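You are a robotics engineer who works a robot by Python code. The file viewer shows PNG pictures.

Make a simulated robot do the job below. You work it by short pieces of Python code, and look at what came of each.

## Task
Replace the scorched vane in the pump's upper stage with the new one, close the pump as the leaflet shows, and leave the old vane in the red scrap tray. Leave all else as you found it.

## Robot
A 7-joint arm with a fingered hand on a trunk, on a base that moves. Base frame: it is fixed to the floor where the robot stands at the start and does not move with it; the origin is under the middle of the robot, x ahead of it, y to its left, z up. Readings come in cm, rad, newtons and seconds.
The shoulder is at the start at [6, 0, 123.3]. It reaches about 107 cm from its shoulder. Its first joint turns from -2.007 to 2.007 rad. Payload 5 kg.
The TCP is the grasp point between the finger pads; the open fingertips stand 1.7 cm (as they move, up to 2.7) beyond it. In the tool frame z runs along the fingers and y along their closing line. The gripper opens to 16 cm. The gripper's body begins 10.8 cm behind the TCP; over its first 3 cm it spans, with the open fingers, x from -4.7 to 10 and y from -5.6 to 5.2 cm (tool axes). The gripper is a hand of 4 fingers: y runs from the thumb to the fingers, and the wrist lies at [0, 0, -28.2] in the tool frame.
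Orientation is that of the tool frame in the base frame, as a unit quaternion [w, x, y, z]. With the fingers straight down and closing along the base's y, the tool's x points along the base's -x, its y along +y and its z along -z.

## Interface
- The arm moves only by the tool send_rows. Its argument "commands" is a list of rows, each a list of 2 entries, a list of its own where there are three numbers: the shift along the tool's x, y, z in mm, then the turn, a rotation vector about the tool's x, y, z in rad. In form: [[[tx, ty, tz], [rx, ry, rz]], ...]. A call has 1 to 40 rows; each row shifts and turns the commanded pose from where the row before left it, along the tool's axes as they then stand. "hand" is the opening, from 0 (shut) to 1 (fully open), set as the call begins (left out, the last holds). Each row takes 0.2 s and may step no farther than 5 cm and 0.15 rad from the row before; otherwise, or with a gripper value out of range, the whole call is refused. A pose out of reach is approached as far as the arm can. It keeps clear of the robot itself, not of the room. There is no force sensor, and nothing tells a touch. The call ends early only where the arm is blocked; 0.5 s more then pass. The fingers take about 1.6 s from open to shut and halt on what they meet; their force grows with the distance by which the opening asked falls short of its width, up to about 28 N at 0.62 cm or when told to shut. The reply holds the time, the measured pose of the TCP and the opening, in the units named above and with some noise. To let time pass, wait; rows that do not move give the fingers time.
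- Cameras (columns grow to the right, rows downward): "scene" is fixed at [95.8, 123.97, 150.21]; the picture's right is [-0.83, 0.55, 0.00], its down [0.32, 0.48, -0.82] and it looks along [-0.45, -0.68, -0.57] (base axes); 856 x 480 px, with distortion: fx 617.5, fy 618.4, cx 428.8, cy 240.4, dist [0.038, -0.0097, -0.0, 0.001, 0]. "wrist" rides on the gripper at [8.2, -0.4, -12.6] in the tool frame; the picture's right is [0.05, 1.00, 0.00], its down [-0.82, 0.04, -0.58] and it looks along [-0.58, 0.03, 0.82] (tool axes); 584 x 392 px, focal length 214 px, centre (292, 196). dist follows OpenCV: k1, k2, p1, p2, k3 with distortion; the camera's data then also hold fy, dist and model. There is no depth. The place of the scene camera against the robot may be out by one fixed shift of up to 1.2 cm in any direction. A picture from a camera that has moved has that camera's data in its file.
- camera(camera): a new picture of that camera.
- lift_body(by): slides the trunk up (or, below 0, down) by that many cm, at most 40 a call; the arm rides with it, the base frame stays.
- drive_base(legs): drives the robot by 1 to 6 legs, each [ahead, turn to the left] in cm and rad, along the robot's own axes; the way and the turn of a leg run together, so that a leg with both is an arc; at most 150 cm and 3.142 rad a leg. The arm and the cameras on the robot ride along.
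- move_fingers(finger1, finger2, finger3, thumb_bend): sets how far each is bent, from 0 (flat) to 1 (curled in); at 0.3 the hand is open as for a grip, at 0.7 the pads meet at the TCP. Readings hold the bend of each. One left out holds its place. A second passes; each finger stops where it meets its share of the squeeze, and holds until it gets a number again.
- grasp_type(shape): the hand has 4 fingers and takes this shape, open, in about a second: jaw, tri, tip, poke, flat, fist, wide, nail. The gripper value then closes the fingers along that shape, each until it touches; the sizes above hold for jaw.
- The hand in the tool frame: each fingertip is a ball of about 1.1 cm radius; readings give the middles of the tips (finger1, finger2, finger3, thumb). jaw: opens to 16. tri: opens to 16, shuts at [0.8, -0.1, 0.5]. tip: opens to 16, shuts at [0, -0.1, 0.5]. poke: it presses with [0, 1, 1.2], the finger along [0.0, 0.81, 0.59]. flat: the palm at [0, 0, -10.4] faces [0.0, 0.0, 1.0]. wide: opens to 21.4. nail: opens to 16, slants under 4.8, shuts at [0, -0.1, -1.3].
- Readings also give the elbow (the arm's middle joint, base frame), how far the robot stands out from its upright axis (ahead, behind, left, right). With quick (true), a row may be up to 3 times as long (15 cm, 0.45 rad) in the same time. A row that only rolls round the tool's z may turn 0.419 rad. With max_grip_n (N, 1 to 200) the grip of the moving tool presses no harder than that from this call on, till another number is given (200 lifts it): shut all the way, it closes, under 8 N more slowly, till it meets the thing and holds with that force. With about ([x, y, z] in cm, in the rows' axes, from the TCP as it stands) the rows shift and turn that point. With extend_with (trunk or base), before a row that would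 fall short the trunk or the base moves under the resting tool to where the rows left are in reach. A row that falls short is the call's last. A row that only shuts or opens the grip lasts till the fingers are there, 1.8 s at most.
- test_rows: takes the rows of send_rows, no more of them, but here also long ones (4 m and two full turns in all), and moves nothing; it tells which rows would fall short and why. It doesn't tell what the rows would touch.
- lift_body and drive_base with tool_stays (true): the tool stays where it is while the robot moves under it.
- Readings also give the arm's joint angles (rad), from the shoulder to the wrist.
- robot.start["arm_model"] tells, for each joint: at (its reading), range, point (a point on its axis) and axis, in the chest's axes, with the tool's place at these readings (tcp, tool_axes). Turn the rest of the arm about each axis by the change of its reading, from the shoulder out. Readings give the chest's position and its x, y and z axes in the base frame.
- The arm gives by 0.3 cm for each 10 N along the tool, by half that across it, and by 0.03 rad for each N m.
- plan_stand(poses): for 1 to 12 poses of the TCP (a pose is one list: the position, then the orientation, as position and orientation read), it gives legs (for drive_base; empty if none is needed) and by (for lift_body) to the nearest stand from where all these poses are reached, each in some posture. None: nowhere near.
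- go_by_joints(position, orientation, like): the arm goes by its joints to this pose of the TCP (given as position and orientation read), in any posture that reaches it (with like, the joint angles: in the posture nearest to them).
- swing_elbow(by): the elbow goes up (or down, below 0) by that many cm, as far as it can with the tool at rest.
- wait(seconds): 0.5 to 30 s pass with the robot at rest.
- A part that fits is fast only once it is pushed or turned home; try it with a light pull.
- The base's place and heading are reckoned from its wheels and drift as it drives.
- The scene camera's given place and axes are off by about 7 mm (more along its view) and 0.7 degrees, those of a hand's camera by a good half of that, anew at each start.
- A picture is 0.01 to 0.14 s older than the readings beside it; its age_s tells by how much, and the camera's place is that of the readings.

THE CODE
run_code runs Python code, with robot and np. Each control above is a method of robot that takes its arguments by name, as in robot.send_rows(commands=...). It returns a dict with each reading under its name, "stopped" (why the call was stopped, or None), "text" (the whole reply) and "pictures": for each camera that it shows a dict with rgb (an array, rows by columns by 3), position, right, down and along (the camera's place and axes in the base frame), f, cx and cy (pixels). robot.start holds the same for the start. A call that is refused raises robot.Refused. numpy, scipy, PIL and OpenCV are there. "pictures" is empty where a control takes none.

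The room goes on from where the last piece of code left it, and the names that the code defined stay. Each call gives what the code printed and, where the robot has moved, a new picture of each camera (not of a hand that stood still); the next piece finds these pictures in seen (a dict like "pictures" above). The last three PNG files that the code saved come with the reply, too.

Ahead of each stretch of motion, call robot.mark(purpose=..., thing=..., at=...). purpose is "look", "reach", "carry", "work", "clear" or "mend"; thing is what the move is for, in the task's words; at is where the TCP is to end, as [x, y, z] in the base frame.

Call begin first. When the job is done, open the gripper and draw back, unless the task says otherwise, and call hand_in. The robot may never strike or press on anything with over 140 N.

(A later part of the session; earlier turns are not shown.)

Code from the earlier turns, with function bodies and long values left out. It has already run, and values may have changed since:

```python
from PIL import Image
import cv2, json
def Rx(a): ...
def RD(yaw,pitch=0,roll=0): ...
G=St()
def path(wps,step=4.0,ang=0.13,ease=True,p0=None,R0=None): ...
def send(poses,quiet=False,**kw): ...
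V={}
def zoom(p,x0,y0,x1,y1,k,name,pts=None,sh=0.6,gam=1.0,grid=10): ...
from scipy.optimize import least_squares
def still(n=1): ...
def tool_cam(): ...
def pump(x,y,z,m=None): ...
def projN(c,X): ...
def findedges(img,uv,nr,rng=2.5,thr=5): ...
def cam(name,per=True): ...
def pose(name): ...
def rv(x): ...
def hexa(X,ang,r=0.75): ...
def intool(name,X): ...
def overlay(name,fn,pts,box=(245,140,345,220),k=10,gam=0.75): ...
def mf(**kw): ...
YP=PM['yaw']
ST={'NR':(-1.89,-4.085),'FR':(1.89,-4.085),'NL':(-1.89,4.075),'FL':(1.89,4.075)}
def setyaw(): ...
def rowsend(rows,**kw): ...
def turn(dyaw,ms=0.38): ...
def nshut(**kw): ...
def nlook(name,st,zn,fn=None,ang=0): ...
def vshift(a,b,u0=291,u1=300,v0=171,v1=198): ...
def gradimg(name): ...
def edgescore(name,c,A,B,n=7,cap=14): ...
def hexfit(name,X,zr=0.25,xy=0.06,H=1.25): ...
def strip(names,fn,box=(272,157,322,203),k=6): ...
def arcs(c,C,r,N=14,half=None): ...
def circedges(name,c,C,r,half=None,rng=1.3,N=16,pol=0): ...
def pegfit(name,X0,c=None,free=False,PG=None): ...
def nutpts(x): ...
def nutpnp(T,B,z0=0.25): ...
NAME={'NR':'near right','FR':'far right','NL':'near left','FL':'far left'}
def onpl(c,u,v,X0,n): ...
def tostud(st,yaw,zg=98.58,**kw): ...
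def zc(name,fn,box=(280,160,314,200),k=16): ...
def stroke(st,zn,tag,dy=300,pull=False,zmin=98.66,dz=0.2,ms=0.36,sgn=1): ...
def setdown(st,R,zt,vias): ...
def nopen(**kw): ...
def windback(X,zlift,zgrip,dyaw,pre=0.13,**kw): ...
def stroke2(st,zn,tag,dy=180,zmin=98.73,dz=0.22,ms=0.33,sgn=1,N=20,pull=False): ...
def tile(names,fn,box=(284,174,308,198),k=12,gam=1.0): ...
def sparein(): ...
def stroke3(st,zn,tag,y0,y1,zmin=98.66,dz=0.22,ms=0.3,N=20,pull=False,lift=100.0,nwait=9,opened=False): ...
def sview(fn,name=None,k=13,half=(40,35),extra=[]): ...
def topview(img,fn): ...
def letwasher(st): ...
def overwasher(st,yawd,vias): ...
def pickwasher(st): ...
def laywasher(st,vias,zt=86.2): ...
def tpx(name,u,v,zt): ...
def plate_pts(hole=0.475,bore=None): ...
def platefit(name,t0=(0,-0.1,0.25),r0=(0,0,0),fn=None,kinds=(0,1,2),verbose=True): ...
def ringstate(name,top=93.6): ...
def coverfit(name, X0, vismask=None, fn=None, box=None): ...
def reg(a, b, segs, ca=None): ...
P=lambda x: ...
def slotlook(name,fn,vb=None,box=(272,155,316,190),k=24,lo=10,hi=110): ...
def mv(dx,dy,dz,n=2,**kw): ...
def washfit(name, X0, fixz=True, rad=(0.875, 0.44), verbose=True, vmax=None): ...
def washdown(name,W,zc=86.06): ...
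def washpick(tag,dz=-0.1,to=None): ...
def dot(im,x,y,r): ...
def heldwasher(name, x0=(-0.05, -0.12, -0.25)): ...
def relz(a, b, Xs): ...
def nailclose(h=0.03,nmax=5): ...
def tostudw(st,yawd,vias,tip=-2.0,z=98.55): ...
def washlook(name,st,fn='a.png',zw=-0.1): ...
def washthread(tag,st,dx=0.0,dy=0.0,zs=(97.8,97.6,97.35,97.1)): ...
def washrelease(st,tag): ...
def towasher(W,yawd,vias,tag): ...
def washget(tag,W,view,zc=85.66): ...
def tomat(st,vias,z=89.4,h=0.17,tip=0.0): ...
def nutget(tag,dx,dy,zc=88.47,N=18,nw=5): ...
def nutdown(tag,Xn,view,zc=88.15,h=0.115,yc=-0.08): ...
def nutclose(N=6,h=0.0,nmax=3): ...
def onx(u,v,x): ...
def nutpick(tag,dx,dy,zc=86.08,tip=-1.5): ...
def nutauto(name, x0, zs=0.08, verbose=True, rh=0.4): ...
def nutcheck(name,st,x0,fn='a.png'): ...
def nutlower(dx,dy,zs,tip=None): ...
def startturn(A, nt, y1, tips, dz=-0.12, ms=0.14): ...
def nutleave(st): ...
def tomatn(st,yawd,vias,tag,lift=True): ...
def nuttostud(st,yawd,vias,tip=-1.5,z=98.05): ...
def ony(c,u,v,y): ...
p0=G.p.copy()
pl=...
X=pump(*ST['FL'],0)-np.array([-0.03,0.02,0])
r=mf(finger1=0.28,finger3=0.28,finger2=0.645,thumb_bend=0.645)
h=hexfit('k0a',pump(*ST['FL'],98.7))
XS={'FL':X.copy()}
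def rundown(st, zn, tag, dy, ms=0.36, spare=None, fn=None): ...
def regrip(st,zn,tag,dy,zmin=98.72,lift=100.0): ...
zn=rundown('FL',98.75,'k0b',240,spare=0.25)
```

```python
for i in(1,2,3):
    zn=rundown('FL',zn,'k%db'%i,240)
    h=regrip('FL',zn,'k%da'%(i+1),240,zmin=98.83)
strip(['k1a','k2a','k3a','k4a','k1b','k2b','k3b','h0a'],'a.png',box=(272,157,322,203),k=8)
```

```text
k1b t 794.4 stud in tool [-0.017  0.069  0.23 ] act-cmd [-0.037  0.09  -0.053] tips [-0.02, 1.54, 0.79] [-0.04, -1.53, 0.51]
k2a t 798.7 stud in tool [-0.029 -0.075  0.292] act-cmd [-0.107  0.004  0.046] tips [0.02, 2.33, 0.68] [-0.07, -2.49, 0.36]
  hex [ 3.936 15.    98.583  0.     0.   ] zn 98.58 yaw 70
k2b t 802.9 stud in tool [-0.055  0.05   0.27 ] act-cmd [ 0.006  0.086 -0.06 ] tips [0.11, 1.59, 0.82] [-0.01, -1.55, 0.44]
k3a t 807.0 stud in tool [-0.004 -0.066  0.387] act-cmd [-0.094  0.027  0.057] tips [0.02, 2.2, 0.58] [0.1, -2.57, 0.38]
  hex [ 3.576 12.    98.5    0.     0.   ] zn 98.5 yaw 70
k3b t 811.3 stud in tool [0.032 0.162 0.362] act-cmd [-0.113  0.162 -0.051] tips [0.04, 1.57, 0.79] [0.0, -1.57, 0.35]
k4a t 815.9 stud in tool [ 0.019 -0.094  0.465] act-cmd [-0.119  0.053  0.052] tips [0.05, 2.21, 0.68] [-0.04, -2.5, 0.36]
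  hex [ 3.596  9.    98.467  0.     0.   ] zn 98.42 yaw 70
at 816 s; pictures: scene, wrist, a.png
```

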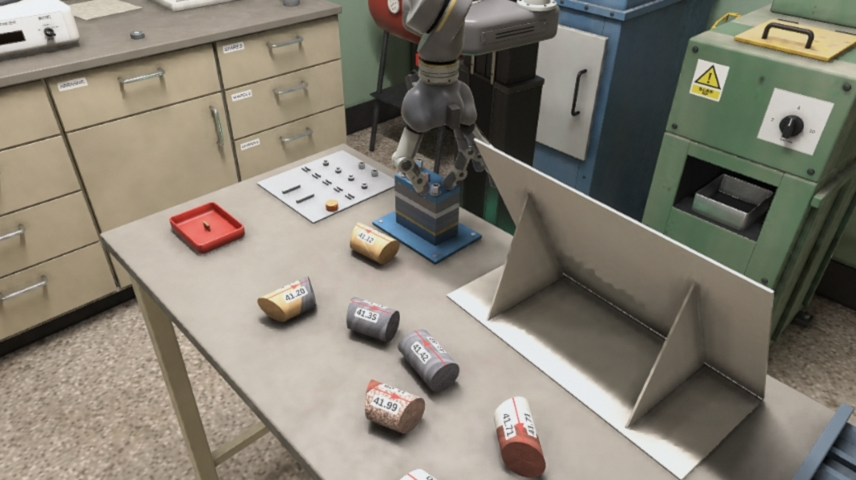

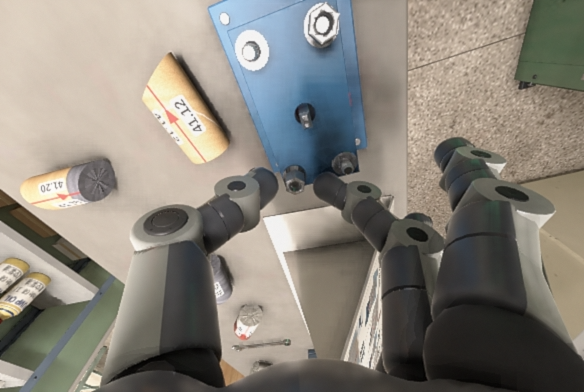

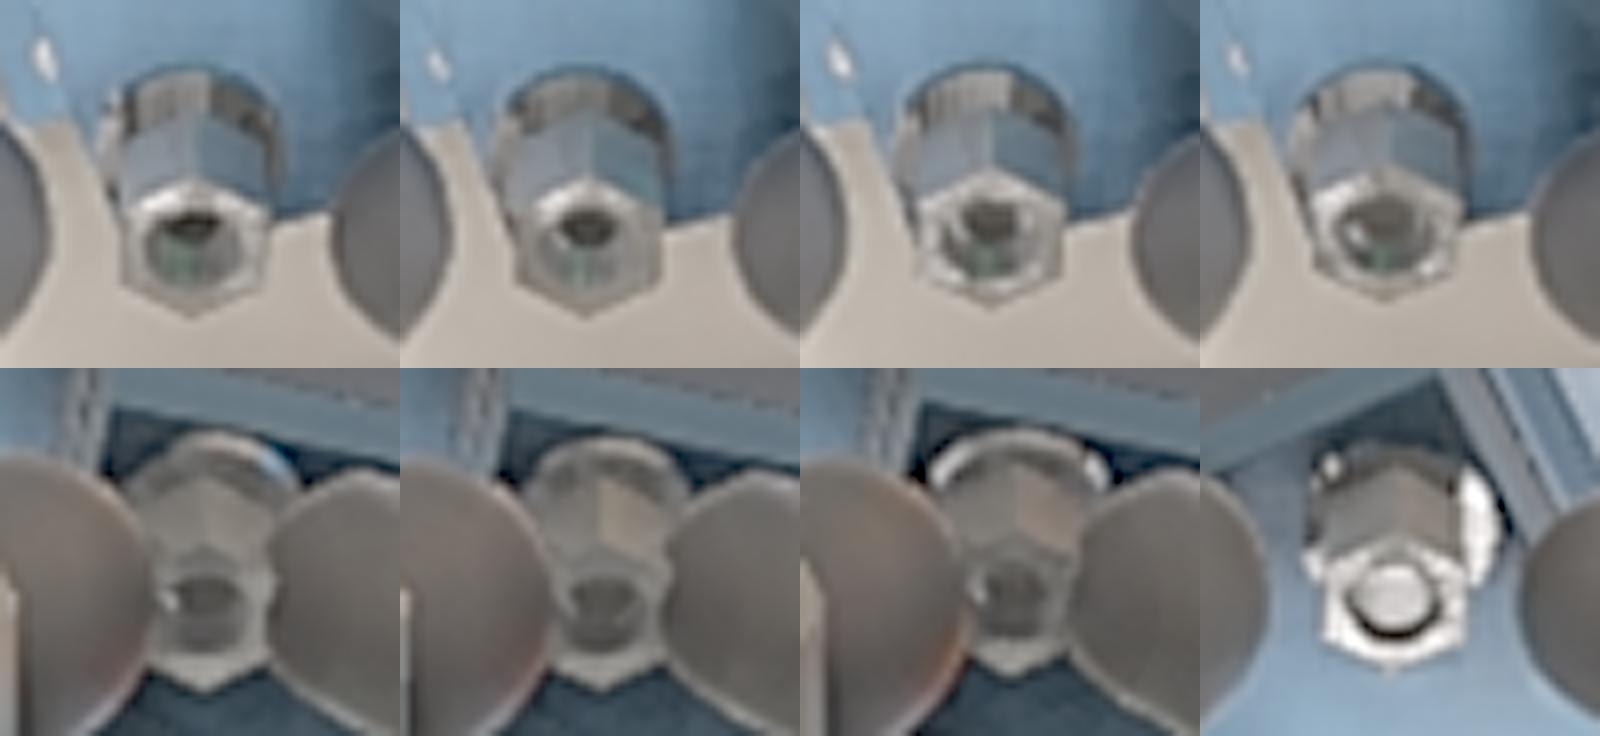

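```python
zn=rundown('FL',zn,'k4b',240)
h=regrip('FL',zn,'k5a',240,zmin=98.72)
for n in ['h0a','h0b','h0c','h0d','h1a','h1b','h2a','h2b','h3a','h3b','h4a','h4b','h5a','h5b','h6a','h6b','h7a']:
    r=V[n]['r'];R=V[n]['cR'];print(n,r['t'],round(np.degrees(np.arctan2(-R[0,1],R[1,1])-YP)),V[n]['cp'][2].round(2),pose(n)[0][2].round(2),r['fingertips'][1],r['fingertips'][3],r['fingertips'][0][1])
strip(['k4a','k4b','k5a','h0a','h1a','h2a','h3a','h4a','h5a','h6a','h7a','h8a'],'a.png',box=(272,157,322,203),k=7)
```

```text
k4b t 820.4 stud in tool [0.027 0.041 0.526] act-cmd [-0.067  0.047  0.03 ] tips [0.04, 1.61, 0.75] [-0.03, -1.47, 0.19]
k5a t 824.8 stud in tool [-0.008 -0.062  0.414] act-cmd [-0.091  0.023  0.027] tips [0.05, 2.28, 0.62] [-0.01, -2.4, 0.42]
  hex [ 3.765 12.    98.383  0.     0.   ] zn 98.33 yaw 70
h0a 310.7 -120 98.62 98.76 [-0.01, 2.08, 0.65] [0.01, -2.32, 0.33] 12.46
h0b 312.0 -120 98.62 98.73 [-0.03, 1.4, 0.66] [-0.07, -1.57, 0.27] 11.19
h0c 314.0 -90 98.62 98.76 [-0.03, 1.4, 0.66] [-0.07, -1.57, 0.27] 9.59
h0d 316.1 -60 98.62 98.8 [-0.03, 1.4, 0.66] [-0.07, -1.57, 0.27] 9.59
h1a 320.0 120 98.66 98.75 [0.0, 2.13, 0.58] [-0.08, -2.36, 0.37] 12.59
h1b 324.6 -60 98.66 98.94 [-0.05, 1.26, 0.66] [-0.02, -1.49, 0.53] 12.59
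h2a 328.4 120 98.66 98.7 [-0.09, 2.22, 0.54] [0.01, -2.56, 0.38] 12.59
h2b 332.1 -60 98.66 98.88 [-0.04, 1.55, 1.03] [0.02, -1.44, 0.62] 12.59
h3a 336.1 120 98.66 98.82 [0.0, 2.34, 0.46] [-0.01, -2.45, 0.41] 12.59
h3b 340.0 -60 98.66 98.75 [0.0, 1.57, 1.0] [0.06, -1.59, 0.32] 12.59
h4a 344.0 120 98.73 98.94 [-0.04, 2.27, 0.66] [0.0, -2.37, 0.37] 12.59
h4b 348.4 -60 98.73 98.94 [-0.04, 1.61, 0.62] [-0.02, -1.72, 0.47] 12.6
h5a 352.0 120 98.73 98.9 [-0.06, 2.26, 0.7] [-0.02, -2.53, 0.32] 12.6
h5b 356.1 -60 98.73 98.9 [-0.04, 1.52, 0.73] [0.09, -1.81, 0.5] 12.75
h6a 359.7 120 98.73 98.99 [0.01, 2.22, 0.71] [0.04, -2.54, 0.37] 12.75
h6b 363.8 -60 98.73 98.9 [-0.06, 1.59, 0.6] [-0.06, -1.58, 0.57] 12.68
h7a 366.7 -100 98.42 98.69 [0.06, 2.02, 0.64] [0.07, -2.2, 0.45] 12.5
at 825 s; pictures: scene, wrist, a.png
```

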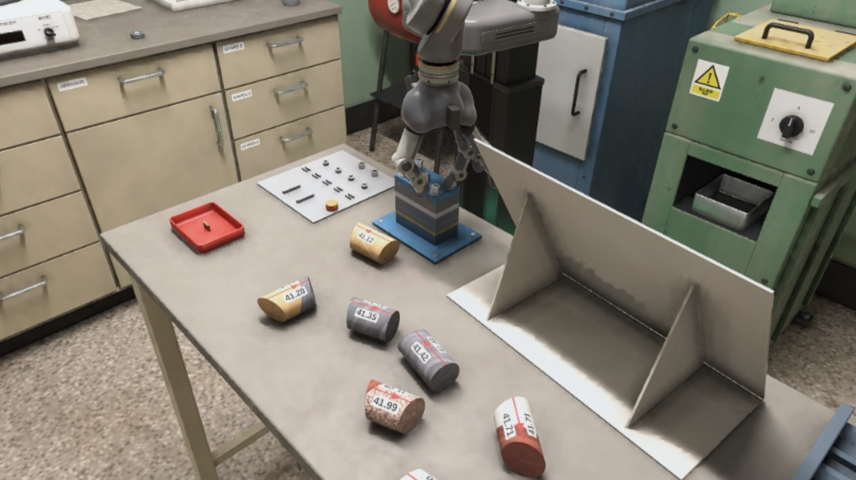

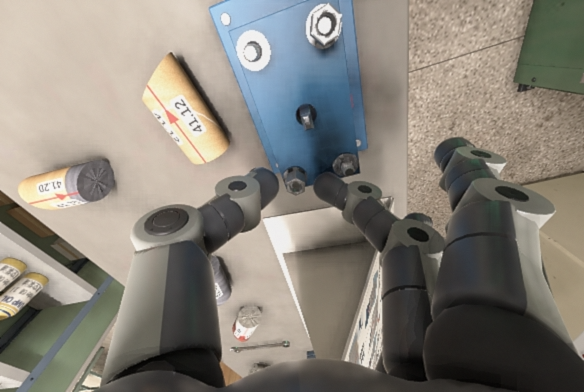

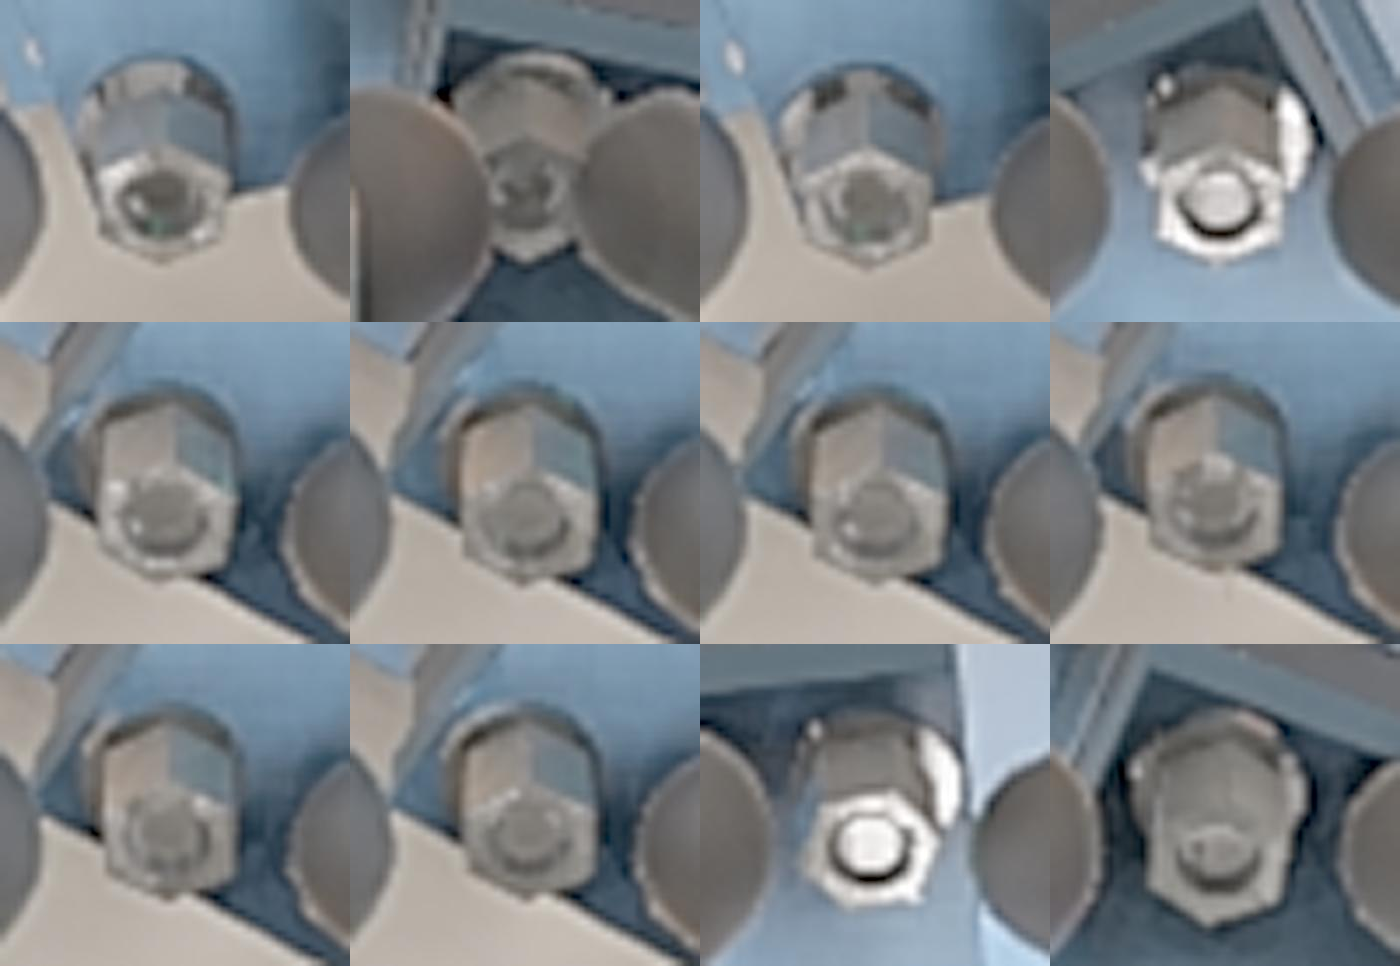

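```python
def firm(N=28,nwait=9):
    send(still(nwait),hand=0.0,max_grip_n=N,quiet=True);ft=G.last['fingertips'];print('  t',G.last['t'],'width',G.last['gripper_width'],ft)
    sparein()
def spin(name,st,zn,k=2):
    # how far the nut lags behind the hand, in degrees (mod 60)
    h=hexfit(name,pump(*ST[st],zn),zr=0.15);R=pose(name)[1];y=np.degrees(np.arctan2(-R[0,1],R[1,1])-YP)
    lag=(h[1]-y+30)%60-30;print('   hex',h,'yaw',round(np.degrees(G.yaw-YP)),'lag',round(lag,1));return lag
robot.mark(purpose='work',thing='far left nut',at=[float(x) for x in G.p])
firm()
nlook('k5g','FL',zn);spin('k5g','FL',zn)
turn(-np.radians(120),0.16);nlook('k5h','FL',zn-0.04);spin('k5h','FL',zn-0.04)
strip(['k5a','k5g','k5h'],'a.png',box=(272,157,322,203),k=9)
```

```text
t 827.5 width 0.97 [[2.97, 9.4, 0.39], [0.0, 1.3, 0.61], [-2.95, 9.97, 0.32], [0.01, -1.61, 0.28]]
k5g t 827.5 stud in tool [ 0.003 -0.055  0.353] act-cmd [-0.082  0.032 -0.034] tips [0.0, 1.3, 0.61] [0.01, -1.61, 0.28]
   hex [ 2.903 24.    98.383  0.     0.   ] yaw 70 lag 13.7
k5h t 830.8 stud in tool [-0.072 -0.06   0.422] act-cmd [-0.047  0.111 -0.004] tips [0.02, 1.37, 0.56] [0.01, -1.61, 0.28]
   hex [ 2.741 21.    98.293  0.     0.   ] yaw -50 lag 10.8
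at 831 s; pictures: scene, wrist, a.png
```

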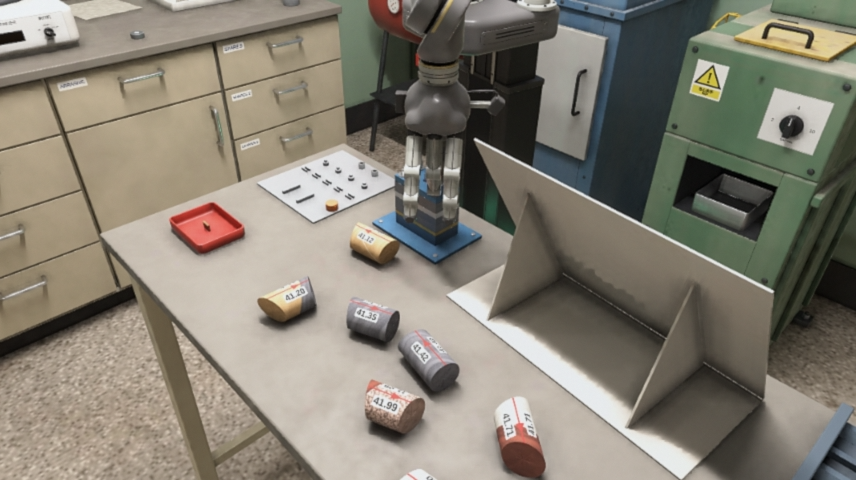

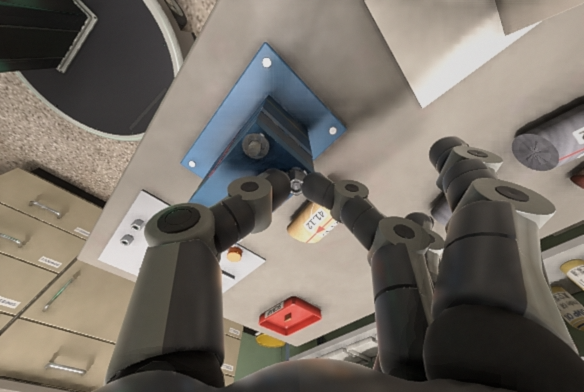

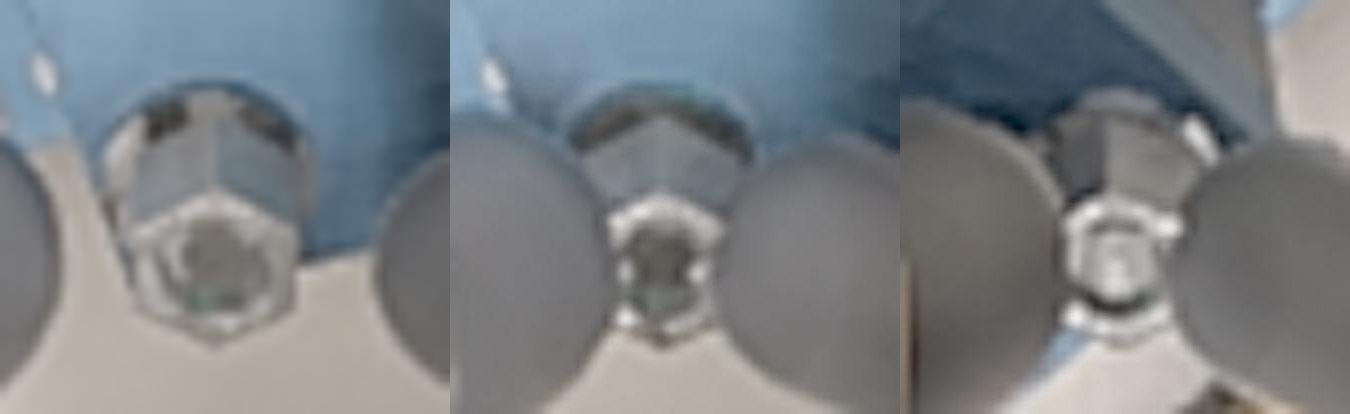

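```python
zn-=0.042
def spin2(name,st,zn):
    # spin of the nut against the hand, from its front edges and rear corner only
    c=cam(name);t,R=pose(name);best=[];X=pump(*ST[st],zn);y=np.degrees(np.arctan2(-R[0,1],R[1,1])-YP);tc=tool_cam();w=R.T@(X-t)
    for s in np.arange(-30,30,2):
        for dx in(-0.12,-0.06,0,0.06):
            for dy in(-0.06,0,0.06):
                for dz in(-0.1,0,0.1):
                    T_,B_,_=nutpts(np.array([w[0]+dx,w[1]+dy,w[2]+dz,0,0,np.radians(s)]))
                    m=lambda a,b,f:a+(b-a)*f
                    A=np.array([T_[0],T_[0],B_[0],B_[0],T_[0],T_[3],T_[3]]);B=np.array([m(T_[0],T_[1],.7),m(T_[0],T_[5],.7),m(B_[0],B_[1],.8),m(B_[0],B_[5],.8),B_[0],m(T_[3],T_[2],.6),m(T_[3],T_[4],.6)])
                    e=edgescore(name,tc,A,B);best.append((e.sum()+e[4]-8*(dy*dy+(dx+0.03)**2),s,dx,dy,dz))
    b=max(best);print('   ',name,'yaw',round(np.degrees(G.yaw-YP)),'lag',-b[1],np.round(b,2));return -b[1]
for n in['k5a','k5g','k5h']: spin2(n,'FL',zn)
for i in range(3):
    turn(-np.radians(40),0.15);zn-=0.014;nlook('k5%d'%i,'FL',zn);lag=spin2('k5%d'%i,'FL',zn)
    if abs(lag)>17: break
strip(['k5h']+['k5%d'%j for j in range(i+1)],'a.png',box=(272,157,322,203),k=8)
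```

```text
k5a yaw -50 lag 2 [ 3.77 -2.   -0.06  0.    0.  ]
    k5g yaw -50 lag 8 [ 4.08 -8.   -0.06 -0.06  0.  ]
    k5h yaw -50 lag 8 [ 3.92 -8.    0.    0.    0.  ]
k50 t 832.5 stud in tool [-0.173 -0.019  0.521] act-cmd [-0.041  0.191  0.079] tips [0.02, 1.37, 0.56] [0.01, -1.61, 0.28]
    k50 yaw -90 lag 18 [  2.38 -18.    -0.06   0.     0.1 ]
at 832 s; pictures: scene, wrist, a.png
```

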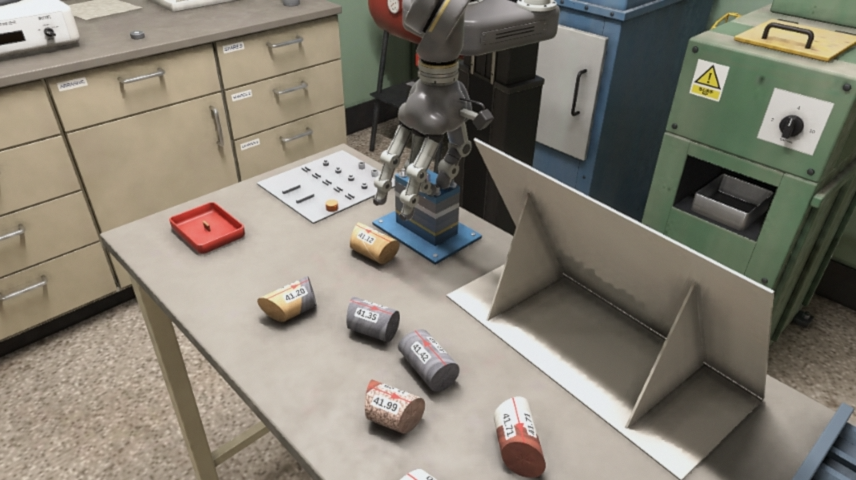

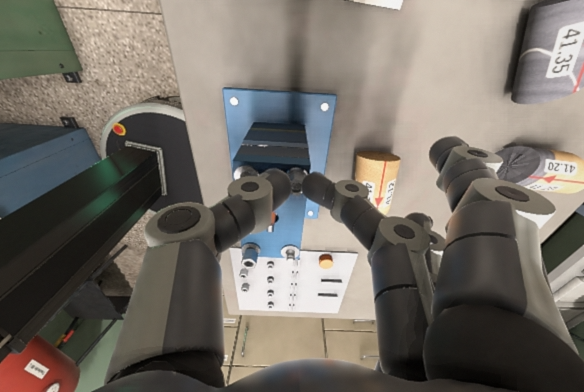

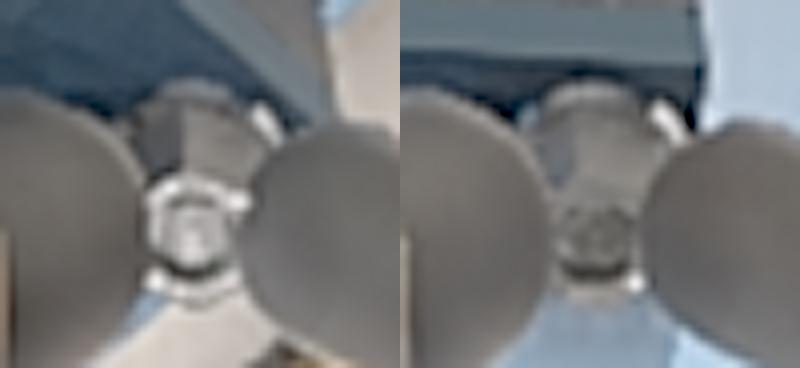

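```python
turn(-np.radians(20),0.09);nlook('k51','FL',zn);lag=spin2('k51','FL',zn)
strip(['k5h','k50','k51'],'a.png',box=(275,160,319,200),k=11)
```

```text
k51 t 833.8 stud in tool [-0.35  -0.3    1.165] act-cmd [0.32  0.302 0.727] tips [-0.12, 0.87, 0.29] [0.01, -0.91, -0.02]
    k51 yaw -110 lag 28 [  1.7  -28.     0.06  -0.06   0.1 ]
at 834 s; pictures: scene, wrist, a.png
```

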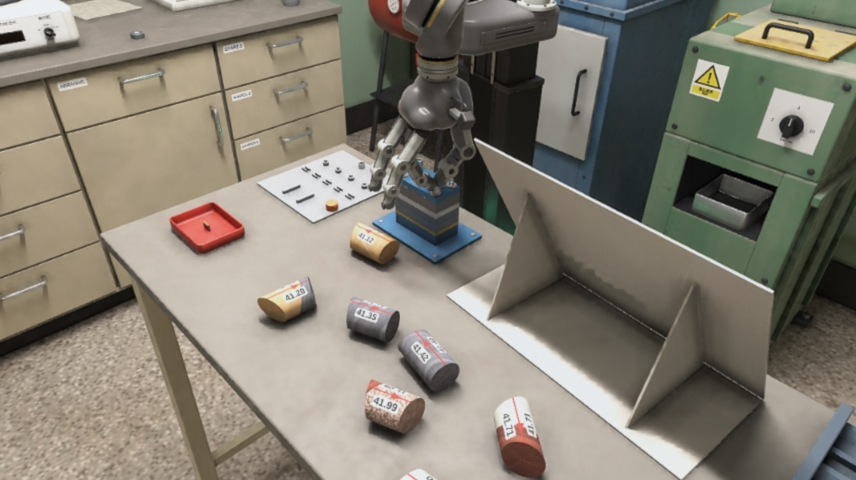

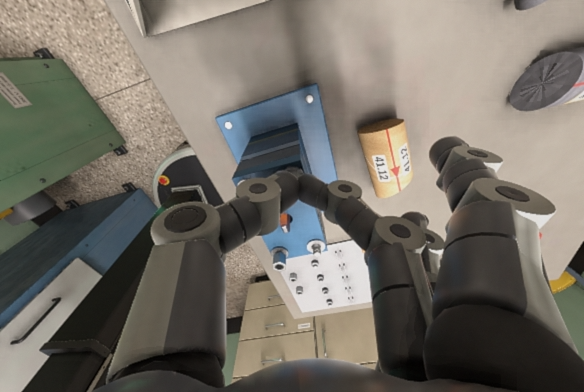

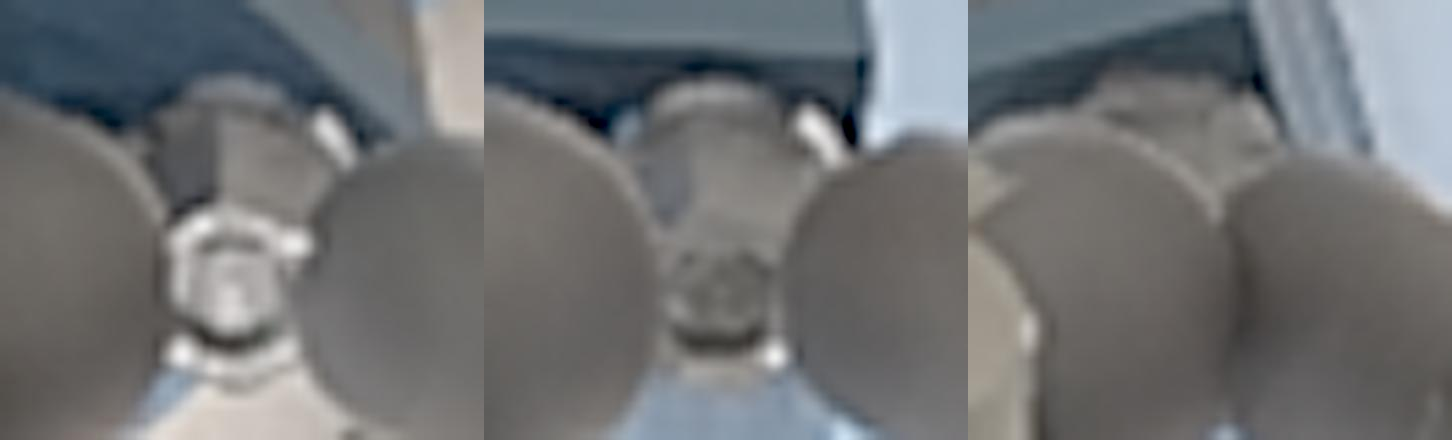

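```python
robot.mark(purpose='mend',thing='far left nut',at=[float(x) for x in XS['FL']+[0,0,98.7]])
send([(G.p+[0,0,0.7],G.R),(G.p+[0,0,1.3],G.R),(G.p+[0,0,1.31],G.R)],hand=0.15,max_grip_n=28)
nlook('k6u','FL',zn);h=hexfit('k6u',pump(*ST['FL'],zn));print(h)
overlay('k6u','a.png',hexa(pump(*ST['FL'],h[2]),np.radians(h[1])),box=(268,150,326,203),k=14,gam=0.6)
for n in ['h0a','h1a','h2a','h5a','h6a','h7a','h8a','h9a','h10a','k5a','k4a']:
    print(n,hexfit(n,pump(*ST['FL'],98.3),zr=0.3))
```

```text
t 834.8 pos [44.91, 50.62, 100.08] cmd [ 45.056  50.571 100.03 ] w 2.4 stopped None q [-0.792, 0.775, 0.183, 1.435, -0.454, 1.105, 0.885]
 rot err [ 0.002  0.004 -0.004] tips [[2.94, 12.41, -1.48], [0.01, 2.21, 0.67], [-3.02, 12.5, -1.53], [0.03, -2.36, 0.4]] chest [-0.01, 0.01, 123.33]
k6u t 834.8 stud in tool [0.026 0.103 1.879] act-cmd [-0.134  0.005  0.126] tips [0.01, 2.21, 0.67] [0.03, -2.36, 0.4]
[  5.018 -15.     98.227   0.      0.   ]
h0a [ 4.536  6.    98.2    0.     0.   ]
h1a [ 4.172 -3.    98.4    0.    -0.06 ]
h2a [ 4.114  0.    98.4    0.    -0.06 ]
h5a [ 4.151  3.    98.35   0.    -0.06 ]
h6a [ 4.276  3.    98.35   0.    -0.06 ]
h7a [ 4.592  6.    98.1    0.    -0.06 ]
h8a [ 3.951 15.    98.45   0.     0.06 ]
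h9a [ 4.098 18.    98.5    0.     0.   ]
h10a [ 4.074 18.    98.6    0.     0.06 ]
k5a [ 3.752 12.    98.35   0.     0.   ]
k4a [ 3.58  9.   98.45  0.    0.  ]
at 835 s; pictures: scene, wrist, a.png
```

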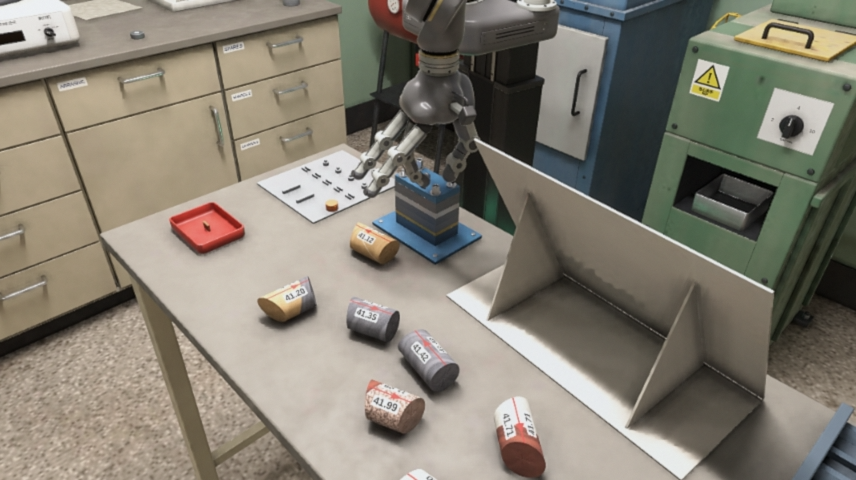

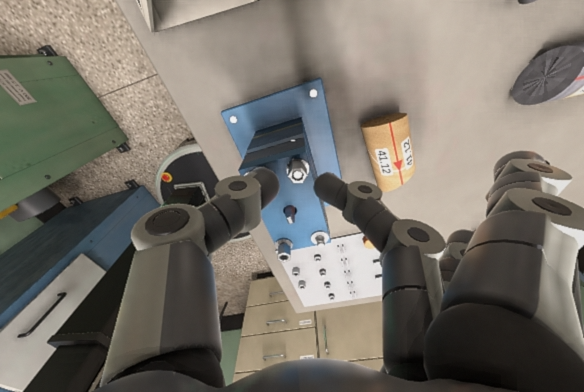

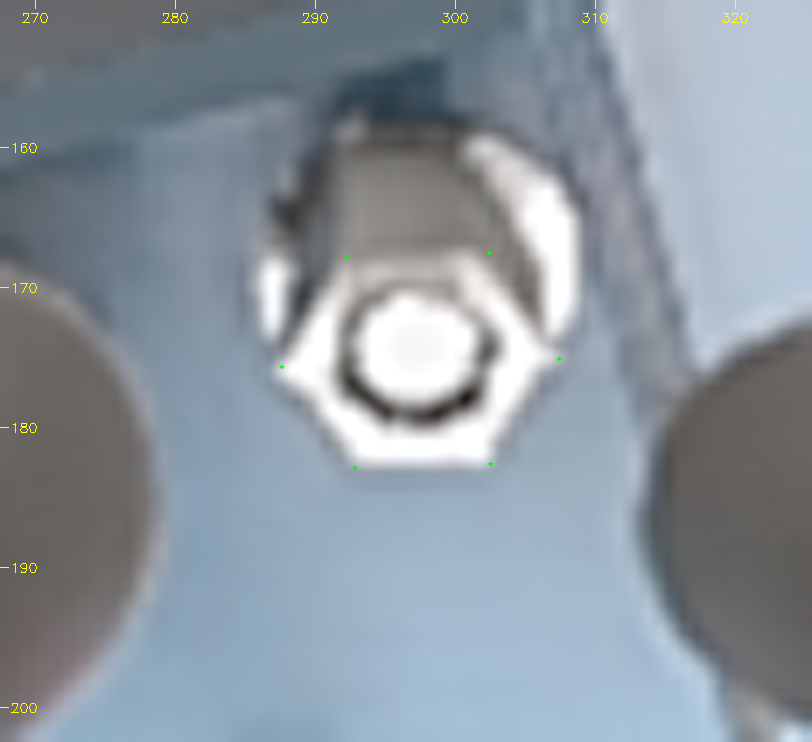

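```python
from scipy.ndimage import map_coordinates
def nutheight(name,st,ang0,z0=98.2,fn=None):
    c=cam(name);img=V[name]['rgbf'];X0=pump(*ST[st],z0);t=np.array([.25,.4,.5,.6,.75])
    def hexpts(x):
        h=np.array(hexa(X0+[x[0],x[1],0],x[2],x[3]));A=h;B=np.roll(h,-1,0)
        return np.vstack([a+(b-a)*t[:,None] for a,b in zip(A,B)]),np.vstack([np.tile(b-a,(len(t),1)) for a,b in zip(A,B)])
    a=np.linspace(0,2*np.pi,24,endpoint=False);U=np.c_[np.cos(a),np.sin(a),0*a]
    def discpts(x): return X0+[x[0],x[1],0]+U*x[2],np.c_[-U[:,1],U[:,0],0*a]
    out=[];pp=[]
    for f,x in((hexpts,np.array([0,0,np.radians(ang0),0.73])),(discpts,np.array([0,0,0.33]))):
        if f is discpts: x[:2]=out[0][:2]
        for rng in(1.6,1.2,1.0):
            X,D=f(x);uv=projN(c,X);d=projN(c,X+0.01*D)-uv;d/=np.linalg.norm(d,axis=1)[:,None];nr=np.c_[-d[:,1],d[:,0]]
            off,ok=findedges(img,uv,nr,rng,thr=4);q=(uv+off[:,None]*nr)[ok]
            x=least_squares(lambda y:((projN(c,f(y)[0][ok])-q)*nr[ok]).sum(1),x,loss='soft_l1',f_scale=0.3,x_scale=0.1).x
        out.append(x);pp+=[tuple(p) for p in projN(c,f(x)[0])]
    o=c['position']-X0;e=o[:2]/np.linalg.norm(o[:2]);k=o[2]/np.linalg.norm(o[:2])
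    print(name,'nut top',round(z0-out[0][:2]@e*k,3),'hex',round(np.degrees(out[0][2]),1),round(out[0][3],3),'stud below nut top',round((out[1][:2]-out[0][:2])@e*k,3),'r',round(out[1][2],3))
    if fn: zoom(V[name],278,152,316,198,12,fn,pp,gam=1.3,grid=0)
ims=[]
for n,a0 in(('h0a',3),('h7a',3),('k6u',-15)):
    nutheight(n,'FL',a0,fn='tmp.jpg');ims.append(np.array(Image.open('tmp.jpg')))
Image.fromarray(np.hstack(ims)).save('a.png')
```

```text
h0a nut top 98.204 hex 2.8 0.709 stud below nut top -0.032 r 0.384
h7a nut top 98.21 hex 4.8 0.72 stud below nut top 0.116 r 0.291
k6u nut top 98.211 hex -12.4 0.716 stud below nut top 0.129 r 0.301
at 835 s; pictures: a.png
```

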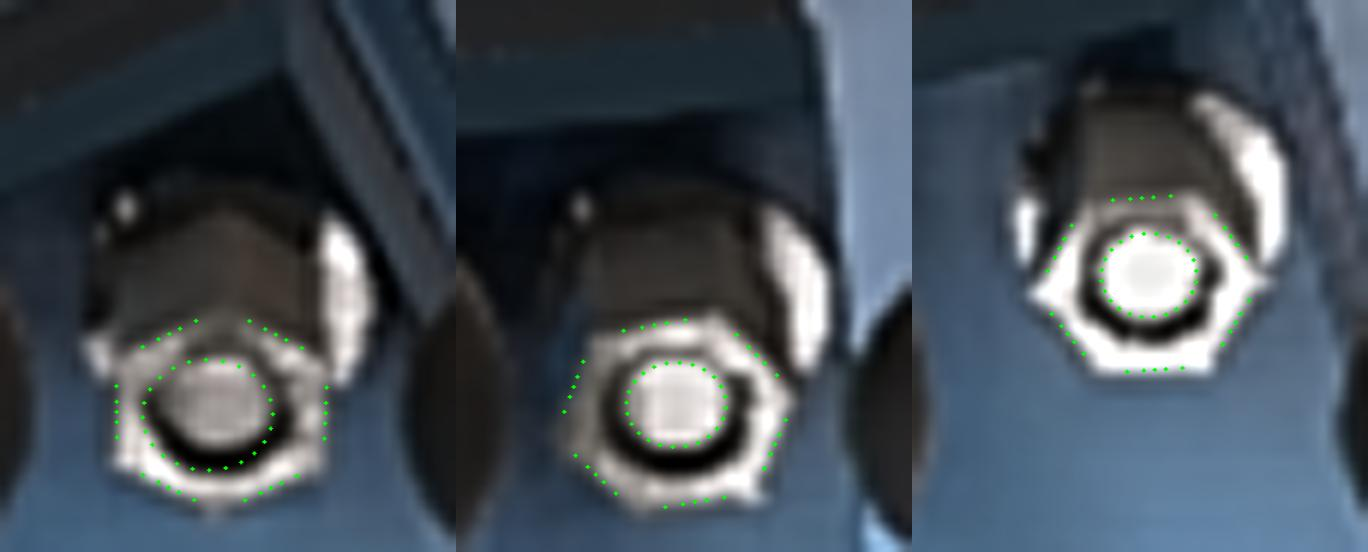

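```python
def lowgrip(st,yawd,tag,zc=98.45,h=0.125,tip=0.0,zn=98.22):
    X=XS[st]+np.array([0.07,-0.01,0]);R=RD(YP+np.radians(yawd))@Rx(np.radians(tip))
    robot.mark(purpose='work',thing=NAME[st]+' nut',at=[float(x) for x in X+[0,0,98.6]])
    pl=path([(X+[0,0,99.7],R)],step=1.0,ang=0.145)+[(X+[0,0,z],R) for z in(99.1,98.7,zc)]
    send(pl,hand=h,max_grip_n=28);G.yaw=YP+np.radians(yawd)
    nlook(tag,st,zn)
lowgrip('FL',-73,'k6a');spin2('k6a','FL',98.21)
firm(nwait=7)
nlook('k6g','FL',98.21);spin2('k6g','FL',98.21)
turn(-np.radians(20),0.08);nlook('k60','FL',98.21);spin2('k60','FL',98.21)
strip(['k6a','k6g','k60'],'a.png',box=(275,160,319,200),k=11)
```

```text
t 836.8 pos [44.89, 50.7, 98.76] cmd [45.126 50.561 98.45 ] w 1.98 stopped None q [-0.714, 0.813, 0.305, 1.435, -0.569, 1.096, 0.318]
 rot err [ 0.002  0.003 -0.007] tips [[3.03, 12.45, -1.58], [-0.02, 2.03, 0.54], [-3.02, 12.5, -1.53], [0.01, -2.2, 0.37]] chest [-0.03, 0.0, 123.34]
k6a t 836.8 stud in tool [-0.047  0.092  0.523] act-cmd [-0.202  0.03   0.293] tips [-0.02, 2.03, 0.54] [0.01, -2.2, 0.37]
    k6a yaw -73 lag 28 [  3.91 -28.    -0.06  -0.06   0.1 ]
  t 839.1 width 0.29 [[3.0, 9.66, 0.34], [0.04, 0.91, 0.45], [-3.02, 10.27, 0.17], [-0.01, -0.62, 0.07]]
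k6g t 839.1 stud in tool [-0.013 -0.047  1.175] act-cmd [-0.063  0.06   0.935] tips [0.04, 0.91, 0.45] [-0.01, -0.62, 0.07]
    k6g yaw -73 lag -28 [ 1.79 28.    0.06  0.06  0.1 ]
k60 t 840.6 stud in tool [ 0.032 -0.059  1.186] act-cmd [-0.034 -0.004  0.946] tips [0.04, 0.91, 0.45] [-0.01, -0.62, 0.07]
    k60 yaw -93 lag 6 [ 1.95 -6.   -0.06  0.06  0.  ]
at 841 s; pictures: scene, wrist, a.png
```

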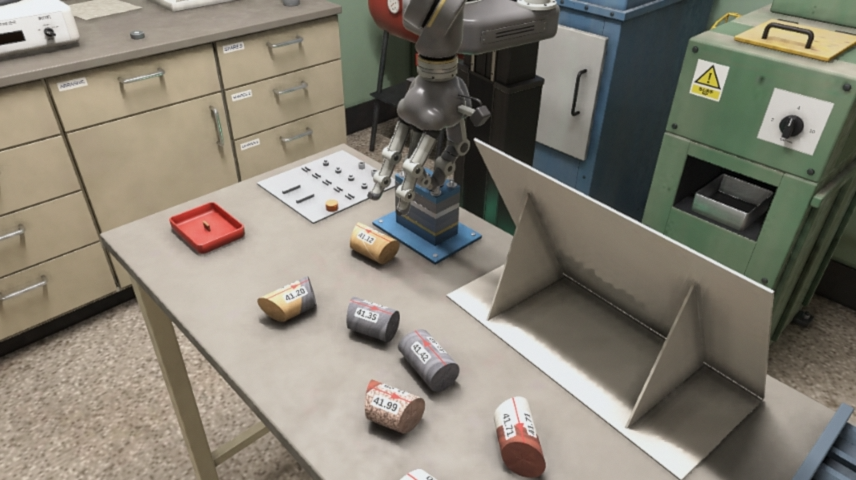

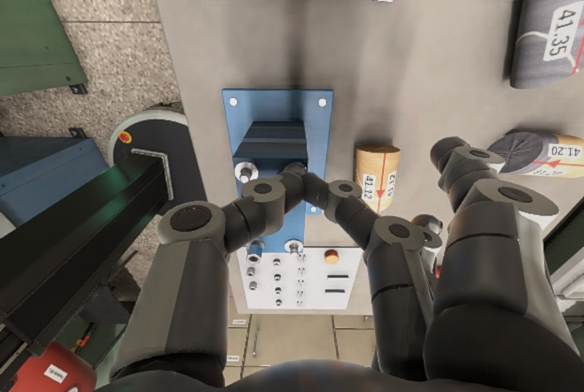

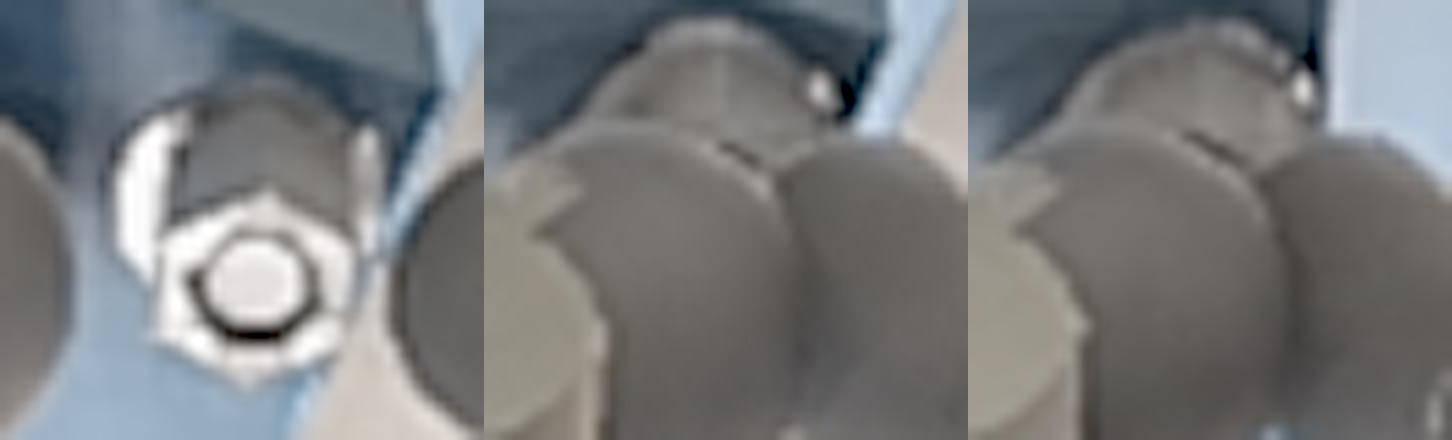

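```python
names=['h0a','h0b','h0c','h0d','h7a','h70','h71','h72','h73','h74','h8a','h8b','g0a','g0b','g0c','g1a','g1b','g1c','g1d','g1e','g1f','g2a','g2b','g2c']
ims=[]
for n in names:
    r=V[n]['r'];R=V[n]['cR'];y=round(np.degrees(np.arctan2(-R[0,1],R[1,1])-YP))
    print(n,r['t'],y,V[n]['cp'][2].round(2),pose(n)[0][2].round(2),r['fingertips'][1],r['fingertips'][3])
    zoom(V[n],277,160,317,200,7,'tmp.jpg',gam=0.7,grid=0);im=np.array(Image.open('tmp.jpg'));cv2.putText(im,'%s %d'%(n,y),(3,14),0,0.55,(255,255,0),1);ims.append(im)
Image.fromarray(np.vstack([np.hstack(ims[i:i+6]) for i in range(0,24,6)])).save('a.png')
```

```text
h0a 310.7 -120 98.62 98.76 [-0.01, 2.08, 0.65] [0.01, -2.32, 0.33]
h0b 312.0 -120 98.62 98.73 [-0.03, 1.4, 0.66] [-0.07, -1.57, 0.27]
h0c 314.0 -90 98.62 98.76 [-0.03, 1.4, 0.66] [-0.07, -1.57, 0.27]
h0d 316.1 -60 98.62 98.8 [-0.03, 1.4, 0.66] [-0.07, -1.57, 0.27]
h7a 366.7 -100 98.42 98.69 [0.06, 2.02, 0.64] [0.07, -2.2, 0.45]
h70 370.7 -80 98.42 98.63 [-0.03, 1.41, 0.6] [0.07, -1.59, 0.31]
h71 372.1 -60 98.42 98.65 [-0.03, 1.41, 0.6] [0.07, -1.59, 0.31]
h72 373.6 -40 98.42 98.61 [-0.03, 1.41, 0.6] [0.07, -1.59, 0.31]
h73 375.5 20 98.42 98.62 [-0.03, 1.41, 0.6] [0.07, -1.59, 0.31]
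h74 377.3 80 98.42 98.62 [-0.03, 1.41, 0.6] [0.07, -1.59, 0.31]
h8a 381.8 -160 98.66 98.77 [-0.04, 2.29, 0.65] [-0.03, -2.53, 0.39]
h8b 387.0 80 98.66 98.9 [0.08, 1.4, 0.47] [0.07, -1.65, 0.28]
g0a 204.7 -120 98.58 98.82 [-0.01, 2.45, 0.68] [0.02, -2.28, 0.43]
g0b 205.9 -120 98.58 98.82 [0.04, 1.94, 0.6] [0.04, -1.13, 0.36]
g0c 206.8 -90 98.58 98.93 [0.02, 2.1, 0.73] [-0.03, -1.07, 0.34]
g1a 210.0 120 98.62 98.85 [-0.02, 2.15, 0.7] [-0.07, -2.44, 0.39]
g1b 211.9 120 98.46 98.75 [-0.04, 1.32, 0.64] [-0.01, -1.39, 0.43]
g1c 214.2 150 98.46 98.78 [-0.06, 1.16, 0.61] [0.08, -1.3, 0.37]
g1d 215.5 -150 98.46 98.57 [-0.06, 1.16, 0.61] [-0.07, -1.4, 0.36]
g1e 217.0 -60 98.46 98.68 [-0.06, 1.16, 0.61] [0.0, -1.31, 0.3]
g1f 218.1 -60 98.46 98.63 [0.04, 2.19, 0.57] [0.05, -2.5, 0.42]
g2a 222.5 120 98.58 98.84 [-0.04, 2.34, 0.53] [0.05, -2.5, 0.42]
g2b 223.5 140 98.43 98.7 [-0.01, 2.44, 0.72] [0.05, -2.5, 0.42]
g2c 224.2 140 98.43 98.65 [0.02, 2.32, 0.59] [-0.03, -1.88, 0.45]
at 841 s; pictures: a.png
```

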